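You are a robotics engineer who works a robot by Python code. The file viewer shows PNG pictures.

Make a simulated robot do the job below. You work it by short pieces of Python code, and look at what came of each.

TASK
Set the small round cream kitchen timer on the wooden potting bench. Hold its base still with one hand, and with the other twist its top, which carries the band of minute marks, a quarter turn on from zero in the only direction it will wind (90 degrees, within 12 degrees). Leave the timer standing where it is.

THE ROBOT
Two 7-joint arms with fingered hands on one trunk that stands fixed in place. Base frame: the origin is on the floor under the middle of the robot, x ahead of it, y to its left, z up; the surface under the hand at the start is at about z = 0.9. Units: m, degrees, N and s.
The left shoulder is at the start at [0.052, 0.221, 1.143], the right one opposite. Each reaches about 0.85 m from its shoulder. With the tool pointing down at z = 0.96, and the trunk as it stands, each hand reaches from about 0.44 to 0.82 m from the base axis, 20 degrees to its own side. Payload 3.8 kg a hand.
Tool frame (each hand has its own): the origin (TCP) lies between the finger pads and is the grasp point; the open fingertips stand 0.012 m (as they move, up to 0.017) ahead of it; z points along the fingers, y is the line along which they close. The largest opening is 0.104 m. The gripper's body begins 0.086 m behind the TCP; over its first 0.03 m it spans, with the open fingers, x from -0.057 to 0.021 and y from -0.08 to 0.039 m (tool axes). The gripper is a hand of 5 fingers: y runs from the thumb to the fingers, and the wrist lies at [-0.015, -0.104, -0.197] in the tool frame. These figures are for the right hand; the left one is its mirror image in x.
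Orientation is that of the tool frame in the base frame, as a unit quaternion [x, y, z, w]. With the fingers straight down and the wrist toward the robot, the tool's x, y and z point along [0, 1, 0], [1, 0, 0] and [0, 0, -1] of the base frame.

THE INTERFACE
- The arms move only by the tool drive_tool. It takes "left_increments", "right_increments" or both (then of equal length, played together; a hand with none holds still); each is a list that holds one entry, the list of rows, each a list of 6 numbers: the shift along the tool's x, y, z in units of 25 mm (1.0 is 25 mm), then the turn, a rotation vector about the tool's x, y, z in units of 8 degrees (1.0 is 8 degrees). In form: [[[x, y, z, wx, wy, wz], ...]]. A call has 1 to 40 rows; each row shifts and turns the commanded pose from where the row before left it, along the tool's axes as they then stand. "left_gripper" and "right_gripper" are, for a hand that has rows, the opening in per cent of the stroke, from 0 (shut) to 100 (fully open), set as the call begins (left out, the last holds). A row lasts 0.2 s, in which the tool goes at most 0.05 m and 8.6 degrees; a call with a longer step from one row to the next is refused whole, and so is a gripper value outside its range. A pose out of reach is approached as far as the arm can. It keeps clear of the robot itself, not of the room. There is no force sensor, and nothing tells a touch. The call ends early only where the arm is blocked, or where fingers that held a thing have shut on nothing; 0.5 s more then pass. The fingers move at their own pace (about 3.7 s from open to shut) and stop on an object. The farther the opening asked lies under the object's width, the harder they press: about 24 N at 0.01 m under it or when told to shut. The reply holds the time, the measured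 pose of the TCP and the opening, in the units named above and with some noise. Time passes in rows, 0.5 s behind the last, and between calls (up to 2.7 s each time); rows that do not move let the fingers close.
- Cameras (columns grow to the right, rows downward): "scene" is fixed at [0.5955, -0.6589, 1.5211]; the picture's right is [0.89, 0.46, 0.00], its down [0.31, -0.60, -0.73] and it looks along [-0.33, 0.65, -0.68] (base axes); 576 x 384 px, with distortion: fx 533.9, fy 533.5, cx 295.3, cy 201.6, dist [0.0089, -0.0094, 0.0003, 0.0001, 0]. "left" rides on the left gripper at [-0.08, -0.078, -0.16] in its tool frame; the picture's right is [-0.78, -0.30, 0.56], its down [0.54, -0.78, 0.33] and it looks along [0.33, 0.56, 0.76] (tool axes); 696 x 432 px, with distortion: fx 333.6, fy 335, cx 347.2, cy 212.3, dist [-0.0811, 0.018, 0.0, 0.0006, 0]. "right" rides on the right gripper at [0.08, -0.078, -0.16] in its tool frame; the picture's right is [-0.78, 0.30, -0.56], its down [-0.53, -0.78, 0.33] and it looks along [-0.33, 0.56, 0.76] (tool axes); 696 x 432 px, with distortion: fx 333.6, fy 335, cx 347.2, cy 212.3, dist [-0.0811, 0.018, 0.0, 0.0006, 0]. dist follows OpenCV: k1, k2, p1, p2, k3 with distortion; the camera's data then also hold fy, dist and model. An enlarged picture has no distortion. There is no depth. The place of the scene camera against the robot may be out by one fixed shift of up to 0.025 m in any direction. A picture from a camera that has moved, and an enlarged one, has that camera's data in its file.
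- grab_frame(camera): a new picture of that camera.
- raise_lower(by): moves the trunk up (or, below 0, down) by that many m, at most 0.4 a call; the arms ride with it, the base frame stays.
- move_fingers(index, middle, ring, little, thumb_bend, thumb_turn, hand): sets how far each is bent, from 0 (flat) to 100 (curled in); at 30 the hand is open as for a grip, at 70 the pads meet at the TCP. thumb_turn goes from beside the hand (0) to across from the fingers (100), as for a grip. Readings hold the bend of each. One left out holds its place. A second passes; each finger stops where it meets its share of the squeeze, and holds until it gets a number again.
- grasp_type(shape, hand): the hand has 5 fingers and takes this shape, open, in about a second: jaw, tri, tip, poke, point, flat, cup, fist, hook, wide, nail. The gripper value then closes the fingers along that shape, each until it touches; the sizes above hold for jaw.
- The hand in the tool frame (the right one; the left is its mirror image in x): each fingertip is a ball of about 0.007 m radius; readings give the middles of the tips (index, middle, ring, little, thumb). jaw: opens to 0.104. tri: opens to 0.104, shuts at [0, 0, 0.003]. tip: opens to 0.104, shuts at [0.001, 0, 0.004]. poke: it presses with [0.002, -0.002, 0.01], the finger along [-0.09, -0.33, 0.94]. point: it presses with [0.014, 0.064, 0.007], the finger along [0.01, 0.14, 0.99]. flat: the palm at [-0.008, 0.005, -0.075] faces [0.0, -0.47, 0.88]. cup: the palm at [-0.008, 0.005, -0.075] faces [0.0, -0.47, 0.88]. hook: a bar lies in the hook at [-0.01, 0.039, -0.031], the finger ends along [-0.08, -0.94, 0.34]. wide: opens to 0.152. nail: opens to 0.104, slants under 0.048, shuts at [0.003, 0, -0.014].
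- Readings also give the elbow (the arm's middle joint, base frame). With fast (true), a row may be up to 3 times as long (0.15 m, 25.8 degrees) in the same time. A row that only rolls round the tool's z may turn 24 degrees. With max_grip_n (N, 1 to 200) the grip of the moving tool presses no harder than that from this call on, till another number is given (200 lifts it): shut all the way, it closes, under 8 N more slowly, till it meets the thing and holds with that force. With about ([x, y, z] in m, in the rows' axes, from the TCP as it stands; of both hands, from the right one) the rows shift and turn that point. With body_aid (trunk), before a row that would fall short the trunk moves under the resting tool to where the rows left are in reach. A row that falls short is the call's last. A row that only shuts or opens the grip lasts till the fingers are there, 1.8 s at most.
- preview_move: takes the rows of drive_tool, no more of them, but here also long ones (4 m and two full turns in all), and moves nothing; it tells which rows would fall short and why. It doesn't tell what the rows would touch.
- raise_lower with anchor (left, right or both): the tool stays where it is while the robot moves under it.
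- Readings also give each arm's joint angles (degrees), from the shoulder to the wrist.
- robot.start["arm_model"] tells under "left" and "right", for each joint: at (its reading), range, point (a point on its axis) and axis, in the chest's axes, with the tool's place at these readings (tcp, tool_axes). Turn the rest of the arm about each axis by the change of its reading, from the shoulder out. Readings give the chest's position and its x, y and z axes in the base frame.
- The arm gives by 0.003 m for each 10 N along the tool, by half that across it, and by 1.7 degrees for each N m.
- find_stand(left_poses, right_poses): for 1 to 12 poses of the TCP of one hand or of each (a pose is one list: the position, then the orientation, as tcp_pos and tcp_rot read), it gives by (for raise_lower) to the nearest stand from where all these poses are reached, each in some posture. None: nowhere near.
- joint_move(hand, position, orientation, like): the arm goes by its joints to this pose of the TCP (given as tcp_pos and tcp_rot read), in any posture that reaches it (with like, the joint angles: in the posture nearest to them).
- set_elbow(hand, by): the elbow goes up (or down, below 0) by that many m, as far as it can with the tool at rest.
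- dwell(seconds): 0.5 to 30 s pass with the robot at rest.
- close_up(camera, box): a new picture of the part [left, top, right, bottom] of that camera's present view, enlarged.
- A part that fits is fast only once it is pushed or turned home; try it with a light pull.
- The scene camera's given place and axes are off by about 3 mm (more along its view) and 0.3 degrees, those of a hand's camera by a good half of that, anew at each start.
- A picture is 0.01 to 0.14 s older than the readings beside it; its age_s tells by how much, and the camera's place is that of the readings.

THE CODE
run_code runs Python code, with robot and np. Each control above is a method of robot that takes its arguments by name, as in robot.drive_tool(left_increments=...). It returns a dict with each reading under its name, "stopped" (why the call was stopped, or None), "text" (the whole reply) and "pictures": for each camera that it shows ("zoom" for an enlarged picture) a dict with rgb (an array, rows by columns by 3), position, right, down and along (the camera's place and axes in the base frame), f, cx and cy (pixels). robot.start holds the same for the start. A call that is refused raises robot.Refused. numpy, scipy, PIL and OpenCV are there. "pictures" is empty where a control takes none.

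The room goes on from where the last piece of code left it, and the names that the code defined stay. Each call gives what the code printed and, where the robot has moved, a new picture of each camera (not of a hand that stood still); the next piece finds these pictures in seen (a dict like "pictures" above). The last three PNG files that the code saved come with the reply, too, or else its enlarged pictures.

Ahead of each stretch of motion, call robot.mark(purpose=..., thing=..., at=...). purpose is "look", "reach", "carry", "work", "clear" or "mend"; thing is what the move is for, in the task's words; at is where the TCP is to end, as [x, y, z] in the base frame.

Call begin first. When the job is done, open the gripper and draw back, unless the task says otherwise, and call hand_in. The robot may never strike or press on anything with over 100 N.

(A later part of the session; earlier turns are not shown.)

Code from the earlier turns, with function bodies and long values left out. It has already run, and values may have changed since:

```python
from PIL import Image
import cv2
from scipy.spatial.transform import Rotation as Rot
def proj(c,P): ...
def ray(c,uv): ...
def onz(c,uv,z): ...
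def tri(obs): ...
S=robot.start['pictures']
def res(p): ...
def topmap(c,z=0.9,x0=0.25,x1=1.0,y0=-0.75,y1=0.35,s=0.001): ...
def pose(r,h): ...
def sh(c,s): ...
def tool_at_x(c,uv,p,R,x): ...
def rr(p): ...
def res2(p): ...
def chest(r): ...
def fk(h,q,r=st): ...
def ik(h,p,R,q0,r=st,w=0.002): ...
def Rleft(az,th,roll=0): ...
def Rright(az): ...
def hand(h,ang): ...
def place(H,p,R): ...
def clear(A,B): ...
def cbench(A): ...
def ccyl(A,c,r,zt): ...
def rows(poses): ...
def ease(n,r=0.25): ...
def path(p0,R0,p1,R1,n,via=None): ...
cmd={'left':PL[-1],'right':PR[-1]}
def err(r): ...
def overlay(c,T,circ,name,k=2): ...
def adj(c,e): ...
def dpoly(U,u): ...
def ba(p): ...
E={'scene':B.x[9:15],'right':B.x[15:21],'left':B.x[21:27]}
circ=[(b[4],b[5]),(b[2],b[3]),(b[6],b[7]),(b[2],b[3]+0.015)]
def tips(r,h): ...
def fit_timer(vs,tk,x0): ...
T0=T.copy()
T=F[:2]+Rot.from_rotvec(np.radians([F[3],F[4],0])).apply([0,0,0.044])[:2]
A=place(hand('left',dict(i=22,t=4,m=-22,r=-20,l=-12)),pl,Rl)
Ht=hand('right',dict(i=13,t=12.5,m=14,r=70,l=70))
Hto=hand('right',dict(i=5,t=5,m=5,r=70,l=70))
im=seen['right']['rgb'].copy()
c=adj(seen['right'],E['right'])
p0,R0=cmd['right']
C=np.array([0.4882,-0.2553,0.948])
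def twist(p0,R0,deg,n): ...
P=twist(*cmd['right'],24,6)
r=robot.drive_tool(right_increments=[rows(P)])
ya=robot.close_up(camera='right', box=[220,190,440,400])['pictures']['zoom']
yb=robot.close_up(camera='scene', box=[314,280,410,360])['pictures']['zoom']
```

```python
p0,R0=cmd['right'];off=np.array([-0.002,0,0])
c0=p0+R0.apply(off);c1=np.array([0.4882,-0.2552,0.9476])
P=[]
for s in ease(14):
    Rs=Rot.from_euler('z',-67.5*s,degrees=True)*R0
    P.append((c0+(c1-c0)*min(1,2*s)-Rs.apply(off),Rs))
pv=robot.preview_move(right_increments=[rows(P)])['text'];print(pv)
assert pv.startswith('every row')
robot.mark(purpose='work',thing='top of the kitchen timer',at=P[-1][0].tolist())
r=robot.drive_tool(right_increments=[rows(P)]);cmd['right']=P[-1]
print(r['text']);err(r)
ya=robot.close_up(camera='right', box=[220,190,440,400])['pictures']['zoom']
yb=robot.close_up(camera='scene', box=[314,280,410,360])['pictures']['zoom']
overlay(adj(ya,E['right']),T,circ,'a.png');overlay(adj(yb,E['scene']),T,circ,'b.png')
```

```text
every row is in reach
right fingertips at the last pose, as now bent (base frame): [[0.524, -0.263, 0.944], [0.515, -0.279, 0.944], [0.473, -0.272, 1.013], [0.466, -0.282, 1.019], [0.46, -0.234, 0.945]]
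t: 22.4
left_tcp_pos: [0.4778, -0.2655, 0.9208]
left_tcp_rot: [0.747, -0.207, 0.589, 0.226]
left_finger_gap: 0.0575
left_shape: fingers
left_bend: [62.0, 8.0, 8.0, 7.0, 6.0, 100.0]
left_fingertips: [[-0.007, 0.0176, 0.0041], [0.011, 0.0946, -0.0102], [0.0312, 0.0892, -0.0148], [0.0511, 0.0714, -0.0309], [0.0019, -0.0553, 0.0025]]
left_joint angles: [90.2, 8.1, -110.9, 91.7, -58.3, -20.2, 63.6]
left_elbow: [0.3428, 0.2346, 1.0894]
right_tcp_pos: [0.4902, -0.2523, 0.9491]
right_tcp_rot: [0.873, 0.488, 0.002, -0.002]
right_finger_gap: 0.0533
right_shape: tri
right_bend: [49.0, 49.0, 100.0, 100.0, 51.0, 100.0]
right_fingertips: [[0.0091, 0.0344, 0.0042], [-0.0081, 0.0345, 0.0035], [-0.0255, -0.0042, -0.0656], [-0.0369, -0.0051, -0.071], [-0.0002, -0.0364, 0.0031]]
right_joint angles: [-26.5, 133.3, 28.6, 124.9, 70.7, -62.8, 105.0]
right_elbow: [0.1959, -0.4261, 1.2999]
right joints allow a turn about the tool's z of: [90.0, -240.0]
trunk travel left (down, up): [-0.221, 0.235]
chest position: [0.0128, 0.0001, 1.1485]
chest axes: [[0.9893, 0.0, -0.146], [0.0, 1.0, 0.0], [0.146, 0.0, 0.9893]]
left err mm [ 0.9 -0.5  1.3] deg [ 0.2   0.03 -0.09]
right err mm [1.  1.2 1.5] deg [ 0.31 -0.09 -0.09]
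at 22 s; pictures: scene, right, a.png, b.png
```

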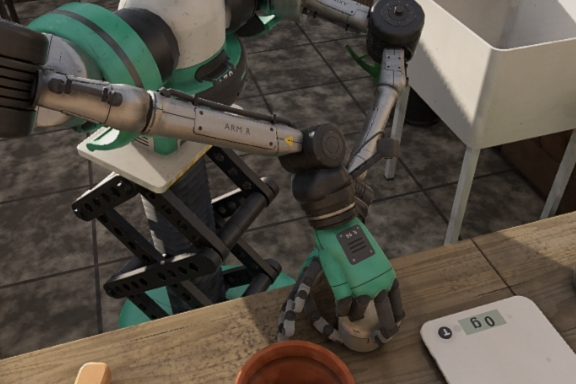

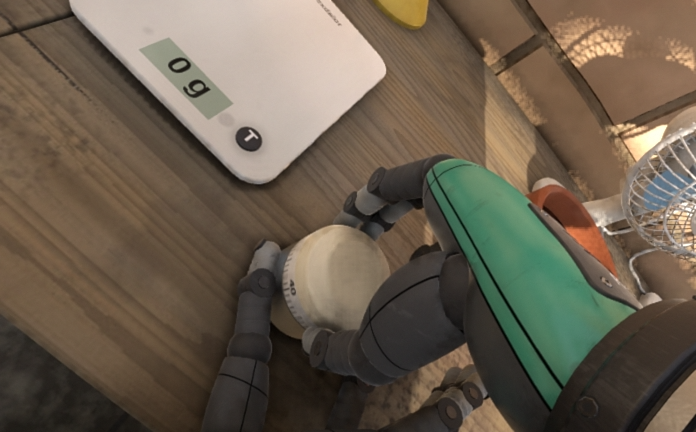

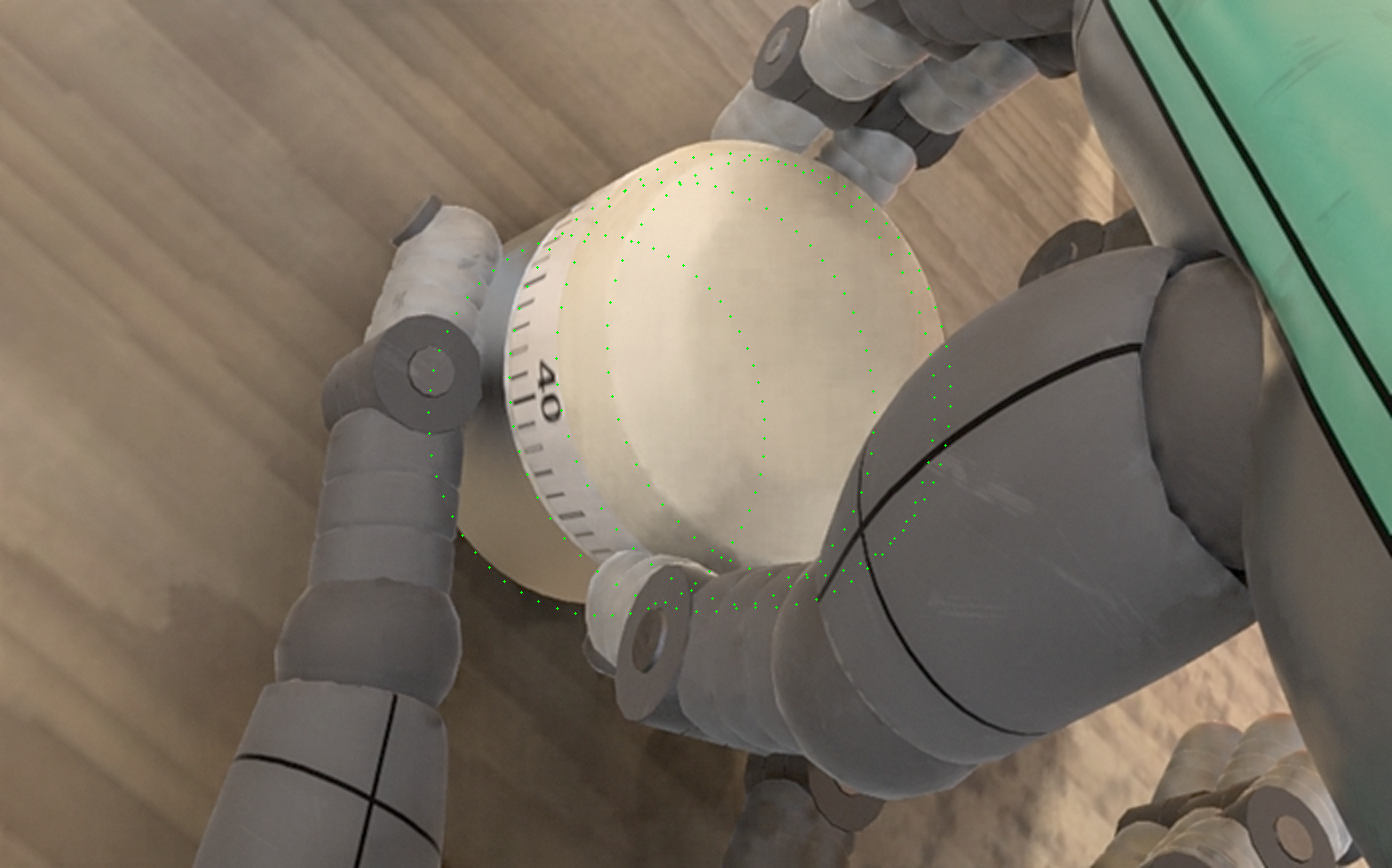

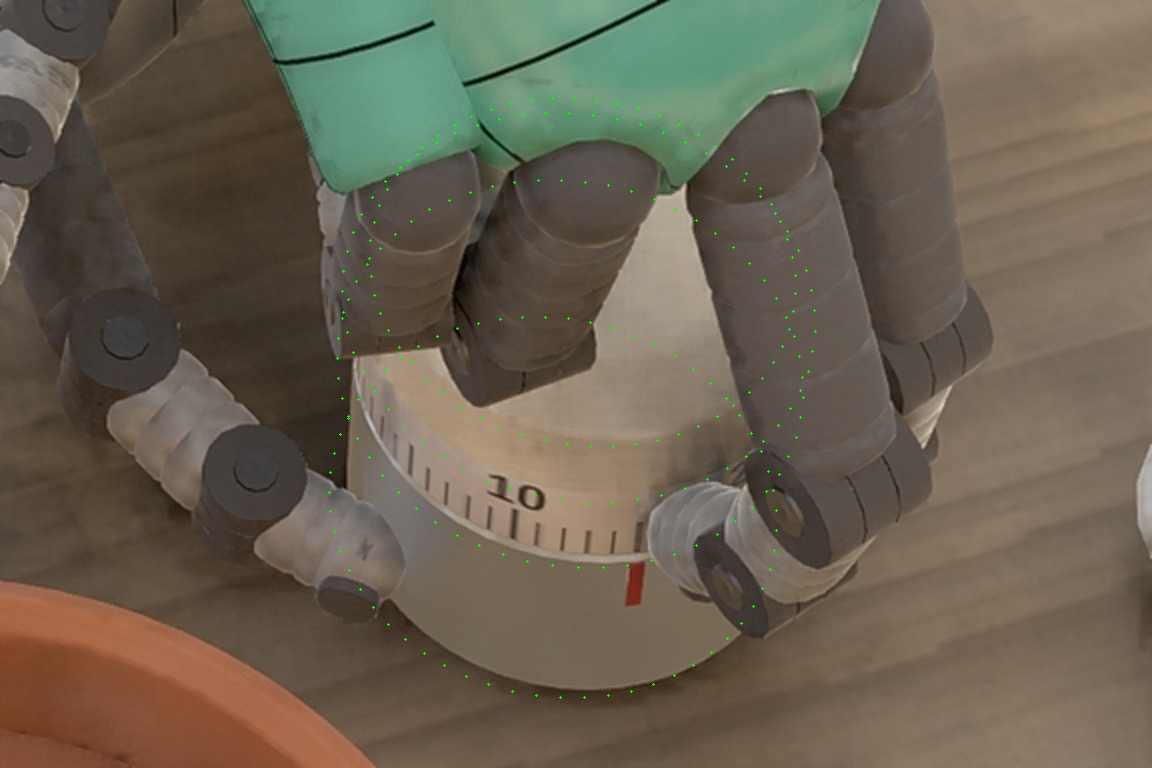

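```python
p0,R0=cmd['right'];p1=p0+[-0.035,-0.04,0.17]
robot.mark(purpose='clear',thing='top of the kitchen timer',at=p1.tolist())
P=[(p0,R0)]+path(p0,R0,p1,Rright(-15),11,via=p0+[0,0,0.11])
P=[(p,R0 if i<5 else Rot.from_euler('z',16.5*((i-4)/8),degrees=True)*R0) for i,(p,_) in enumerate(P)]
P=[(p0,R0)]*2+P
pl,Rl=pose(r,'left');A=place(hand('left',dict(i=22,t=4,m=-22,r=-20,l=-12)),pl,Rl)
print([round(clear(A,place(Hto,*x)),3) for x in P])
r=robot.drive_tool(right_increments=[rows(P)],right_gripper=80);cmd['right']=P[-1]
print(r['text']);err(r)
yb=robot.close_up(camera='scene', box=[314,280,410,360])['pictures']['zoom']
overlay(adj(yb,E['scene']),T0,circ,'b.png')
```

```text
[np.float64(0.005), np.float64(0.005), np.float64(0.005), np.float64(0.005), np.float64(0.003), np.float64(0.007), np.float64(0.009), np.float64(0.018), np.float64(0.033), np.float64(0.049), np.float64(0.065), np.float64(0.081), np.float64(0.097), np.float64(0.109), np.float64(0.114)]
t: 26.8
left_tcp_pos: [0.4774, -0.2657, 0.9204]
left_tcp_rot: [0.748, -0.206, 0.59, 0.226]
left_finger_gap: 0.0575
left_shape: fingers
left_bend: [62.0, 8.0, 8.0, 7.0, 6.0, 100.0]
left_fingertips: [[-0.007, 0.0176, 0.0041], [0.011, 0.0946, -0.0102], [0.0312, 0.0892, -0.0148], [0.0511, 0.0714, -0.0309], [0.0019, -0.0553, 0.0025]]
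left_joint angles: [90.2, 8.1, -111.0, 91.7, -58.1, -20.3, 63.5]
left_elbow: [0.3428, 0.2346, 1.0894]
right_tcp_pos: [0.4533, -0.2935, 1.1197]
right_tcp_rot: [0.793, 0.61, -0.001, -0.001]
right_finger_gap: 0.0845
right_shape: tri
right_bend: [38.0, 38.0, 95.0, 96.0, 38.0, 99.0]
right_fingertips: [[0.0092, 0.049, 0.0042], [-0.0092, 0.0493, 0.0038], [-0.0254, -0.007, -0.0557], [-0.0369, -0.0078, -0.0614], [0.0002, -0.0506, 0.0044]]
right_joint angles: [2.1, 114.0, 30.8, 122.8, 91.5, -75.5, 59.8]
right_elbow: [0.0929, -0.4808, 1.2716]
right joints allow a turn about the tool's z of: [100.0, -170.0]
trunk travel left (down, up): [-0.221, 0.235]
chest position: [0.0127, -0.0002, 1.1485]
chest axes: [[0.9893, 0.0, -0.1459], [0.0, 1.0, 0.0002], [0.1459, -0.0002, 0.9893]]
left err mm [ 0.5 -0.7  0.9] deg [0.13 0.04 0.05]
right err mm [-0.9 -0.   2.1] deg [0.02 0.16 0.14]
at 27 s; pictures: scene, right, b.png
```

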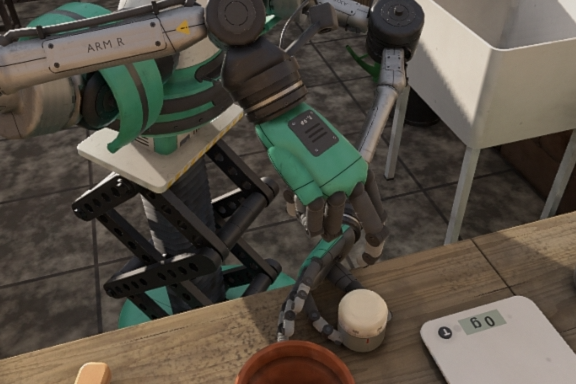

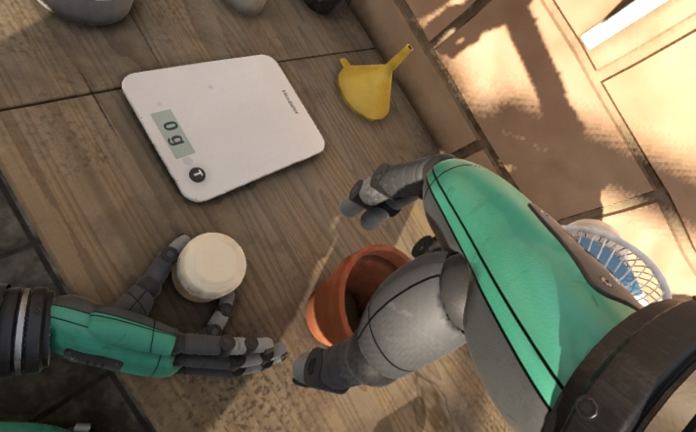

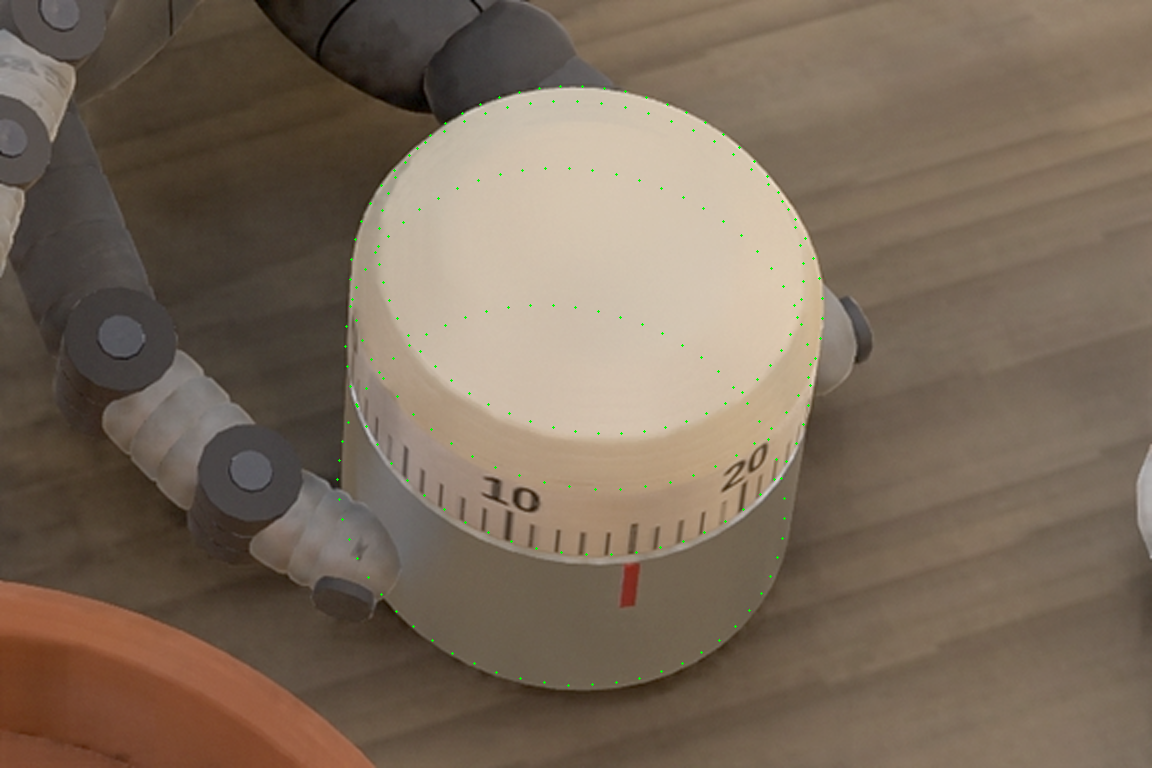

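```python
p0,R0=cmd['left'];pEnd=p0+R0.apply([0,-0.02,-0.12])+[0,0,0.04]
robot.mark(purpose='clear',thing='base of the kitchen timer',at=pEnd.tolist())
r=robot.move_fingers(thumb_bend=24,hand='left')
print(r['left_bend'],r['left_fingertips'],r['left_finger_gap']);err(r);T=T0+[0.0007,-0.0003];tips(r,'left')
yb=robot.close_up(camera='scene', box=[314,280,410,360])['pictures']['zoom']
overlay(adj(yb,E['scene']),T0,circ,'b.png',1)
ya=robot.close_up(camera='right', box=[100,210,300,370])['pictures']['zoom']
overlay(adj(ya,E['right']),T0,circ,'a.png',1)
```

```text
[62.0, 8.0, 8.0, 7.0, 18.0, 100.0] [[-0.0068, 0.0176, 0.0038], [0.011, 0.0946, -0.0102], [0.0312, 0.0892, -0.0148], [0.0511, 0.0714, -0.0309], [0.0053, -0.066, -0.0013]] 0.0703
left err mm [ 0.5 -0.6  1.1] deg [ 0.2   0.03 -0.09]
right err mm [-0.8  0.1  1.9] deg [-0.14  0.18  0.05]
left tips r,az,z [[0.0345, -124.0557, 0.9149], [0.1096, -130.2213, 0.9423], [0.1024, -130.782, 0.9624], [0.0848, -139.9629, 0.9834], [0.05, 56.6348, 0.9198]]
at 28 s; pictures: scene, left, b.png, a.png
```

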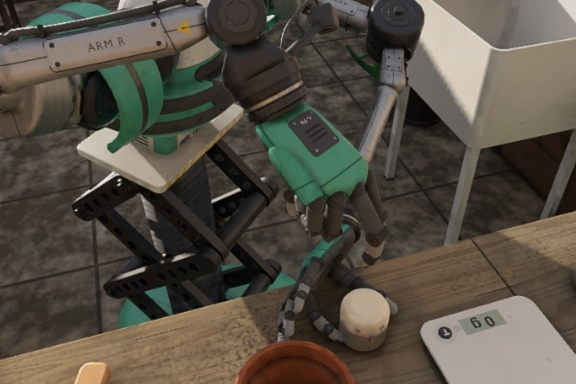

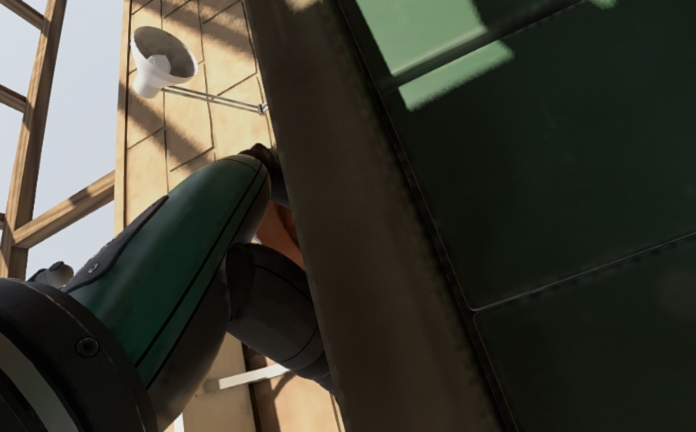

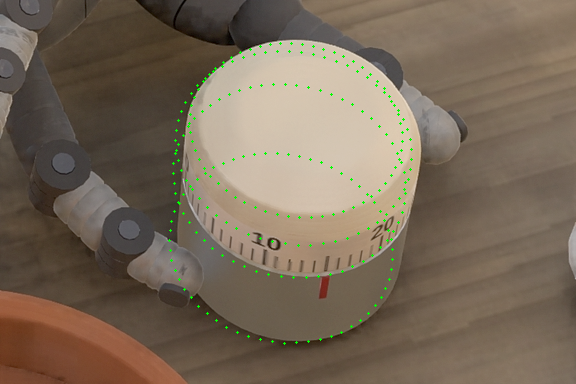

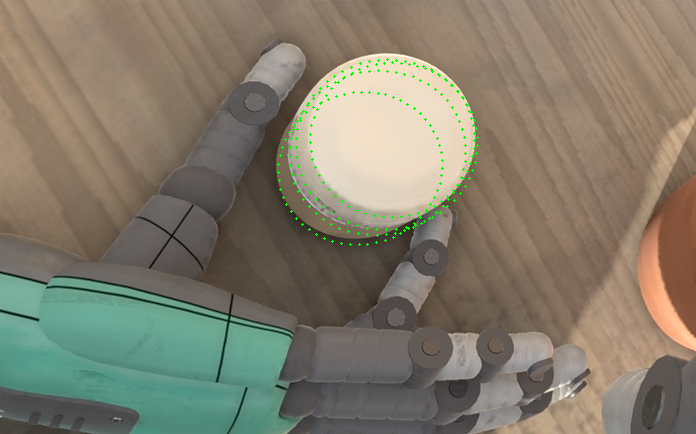

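```python
r=robot.move_fingers(index=28,hand='left')
print(r['left_bend'],r['left_finger_gap']);tips(r,'left')
assert r['left_finger_gap']>0.085
P=path(p0,R0,pEnd,R0,10,via=p0+R0.apply([0,-0.012,-0.06])+[0,0,0.005])
r=robot.drive_tool(left_increments=[rows(P)]);cmd['left']=P[-1]
print(r['text'])
yb=robot.close_up(camera='scene', box=[314,280,410,360])['pictures']['zoom']
overlay(adj(yb,E['scene']),T0,circ,'b.png')
Image.fromarray(np.vstack([S['scene']['rgb'][230:],robot.grab_frame(camera='scene')['pictures']['scene']['rgb'][230:]])).resize((1152,616)).save('cmp.png')
```

```text
[33.0, 8.0, 8.0, 7.0, 19.0, 100.0] 0.1079
left tips r,az,z [[0.072, -123.9858, 0.9189], [0.1097, -130.2612, 0.9423], [0.1024, -130.8244, 0.9624], [0.0849, -140.0063, 0.9834], [0.05, 56.7306, 0.9198]]
t: 31.5
left_tcp_pos: [0.3936, -0.1788, 0.9824]
left_tcp_rot: [0.748, -0.206, 0.59, 0.226]
left_finger_gap: 0.1144
left_shape: fingers
left_bend: [28.0, 8.0, 8.0, 7.0, 20.0, 100.0]
left_fingertips: [[-0.0061, 0.0612, 0.0013], [0.011, 0.0946, -0.0102], [0.0312, 0.0892, -0.0148], [0.0511, 0.0714, -0.0309], [0.0053, -0.066, -0.0013]]
left_joint angles: [107.2, 23.6, -118.9, 124.7, -40.2, -32.5, 51.2]
left_elbow: [0.3282, 0.314, 1.1717]
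right_tcp_pos: [0.4533, -0.2933, 1.1197]
right_tcp_rot: [0.793, 0.609, -0.002, 0.0]
right_finger_gap: 0.0845
right_shape: tri
right_bend: [38.0, 38.0, 95.0, 96.0, 38.0, 99.0]
right_fingertips: [[0.0092, 0.049, 0.0042], [-0.0092, 0.0493, 0.0038], [-0.0254, -0.007, -0.0557], [-0.0369, -0.0078, -0.0614], [0.0002, -0.0506, 0.0044]]
right_joint angles: [2.0, 114.1, 30.8, 122.8, 91.4, -75.5, 60.0]
right_elbow: [0.0922, -0.4809, 1.2715]
left joints allow a turn about the tool's z of: [60.0, -180.0]
trunk travel left (down, up): [-0.221, 0.235]
chest position: [0.0124, -0.0, 1.1485]
chest axes: [[0.9893, 0.0, -0.1456], [0.0, 1.0, 0.0001], [0.1456, -0.0001, 0.9893]]
at 31 s; pictures: scene, left, b.png, cmp.png
```

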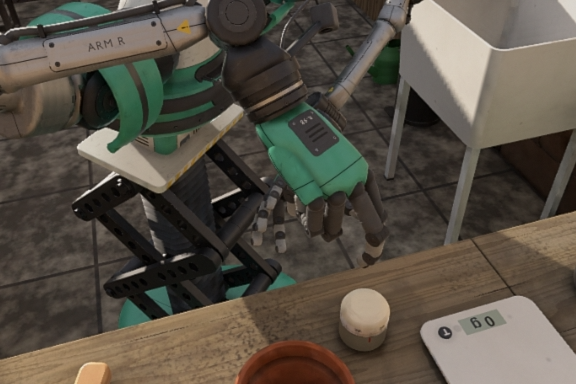

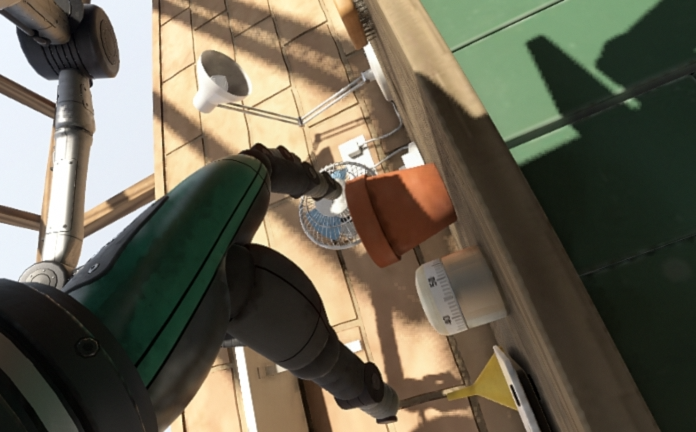

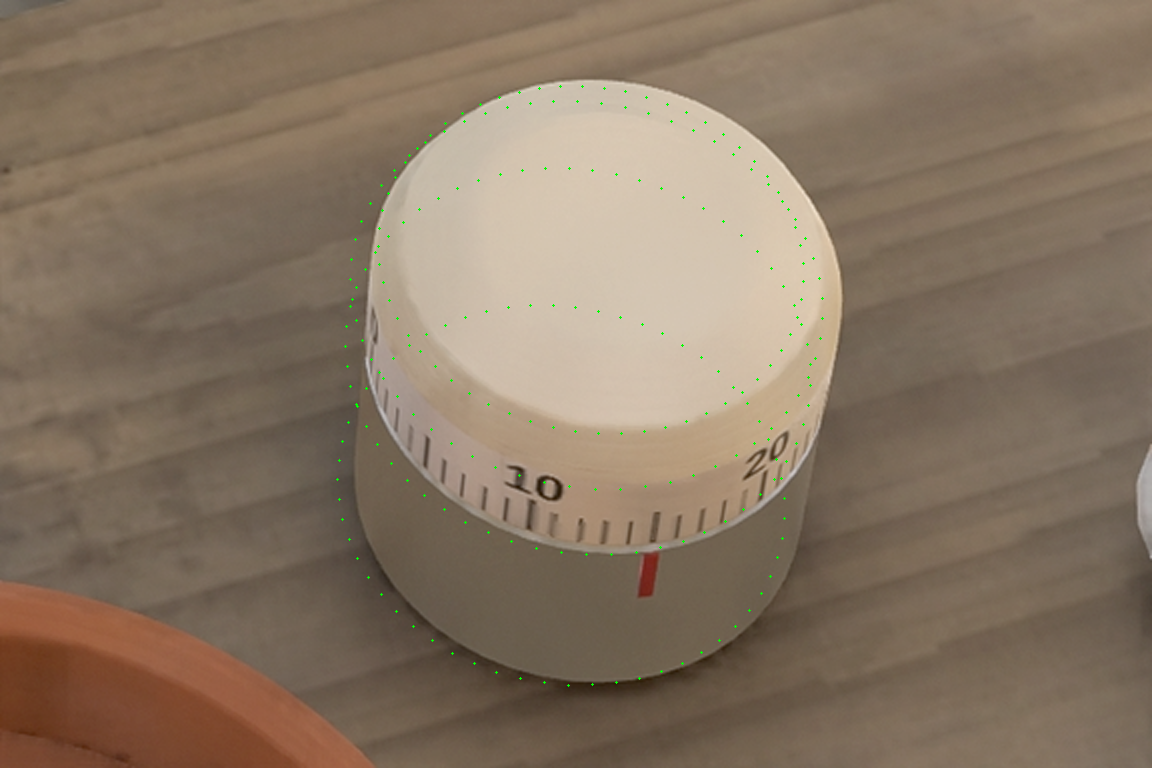

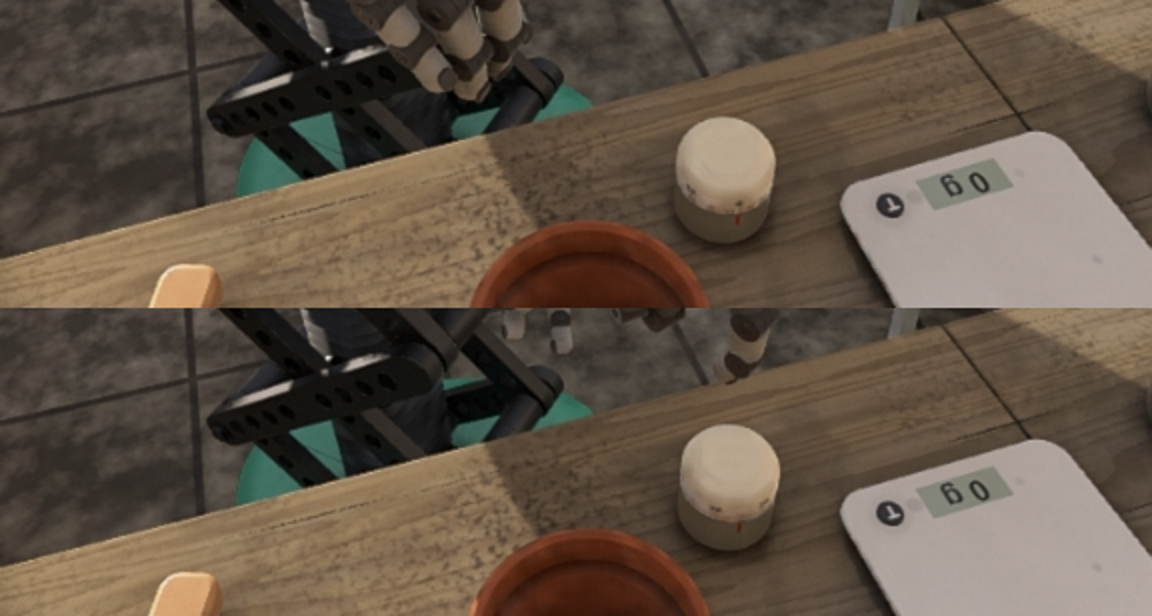

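Request:
hand_in()

```text
Handed in.
```

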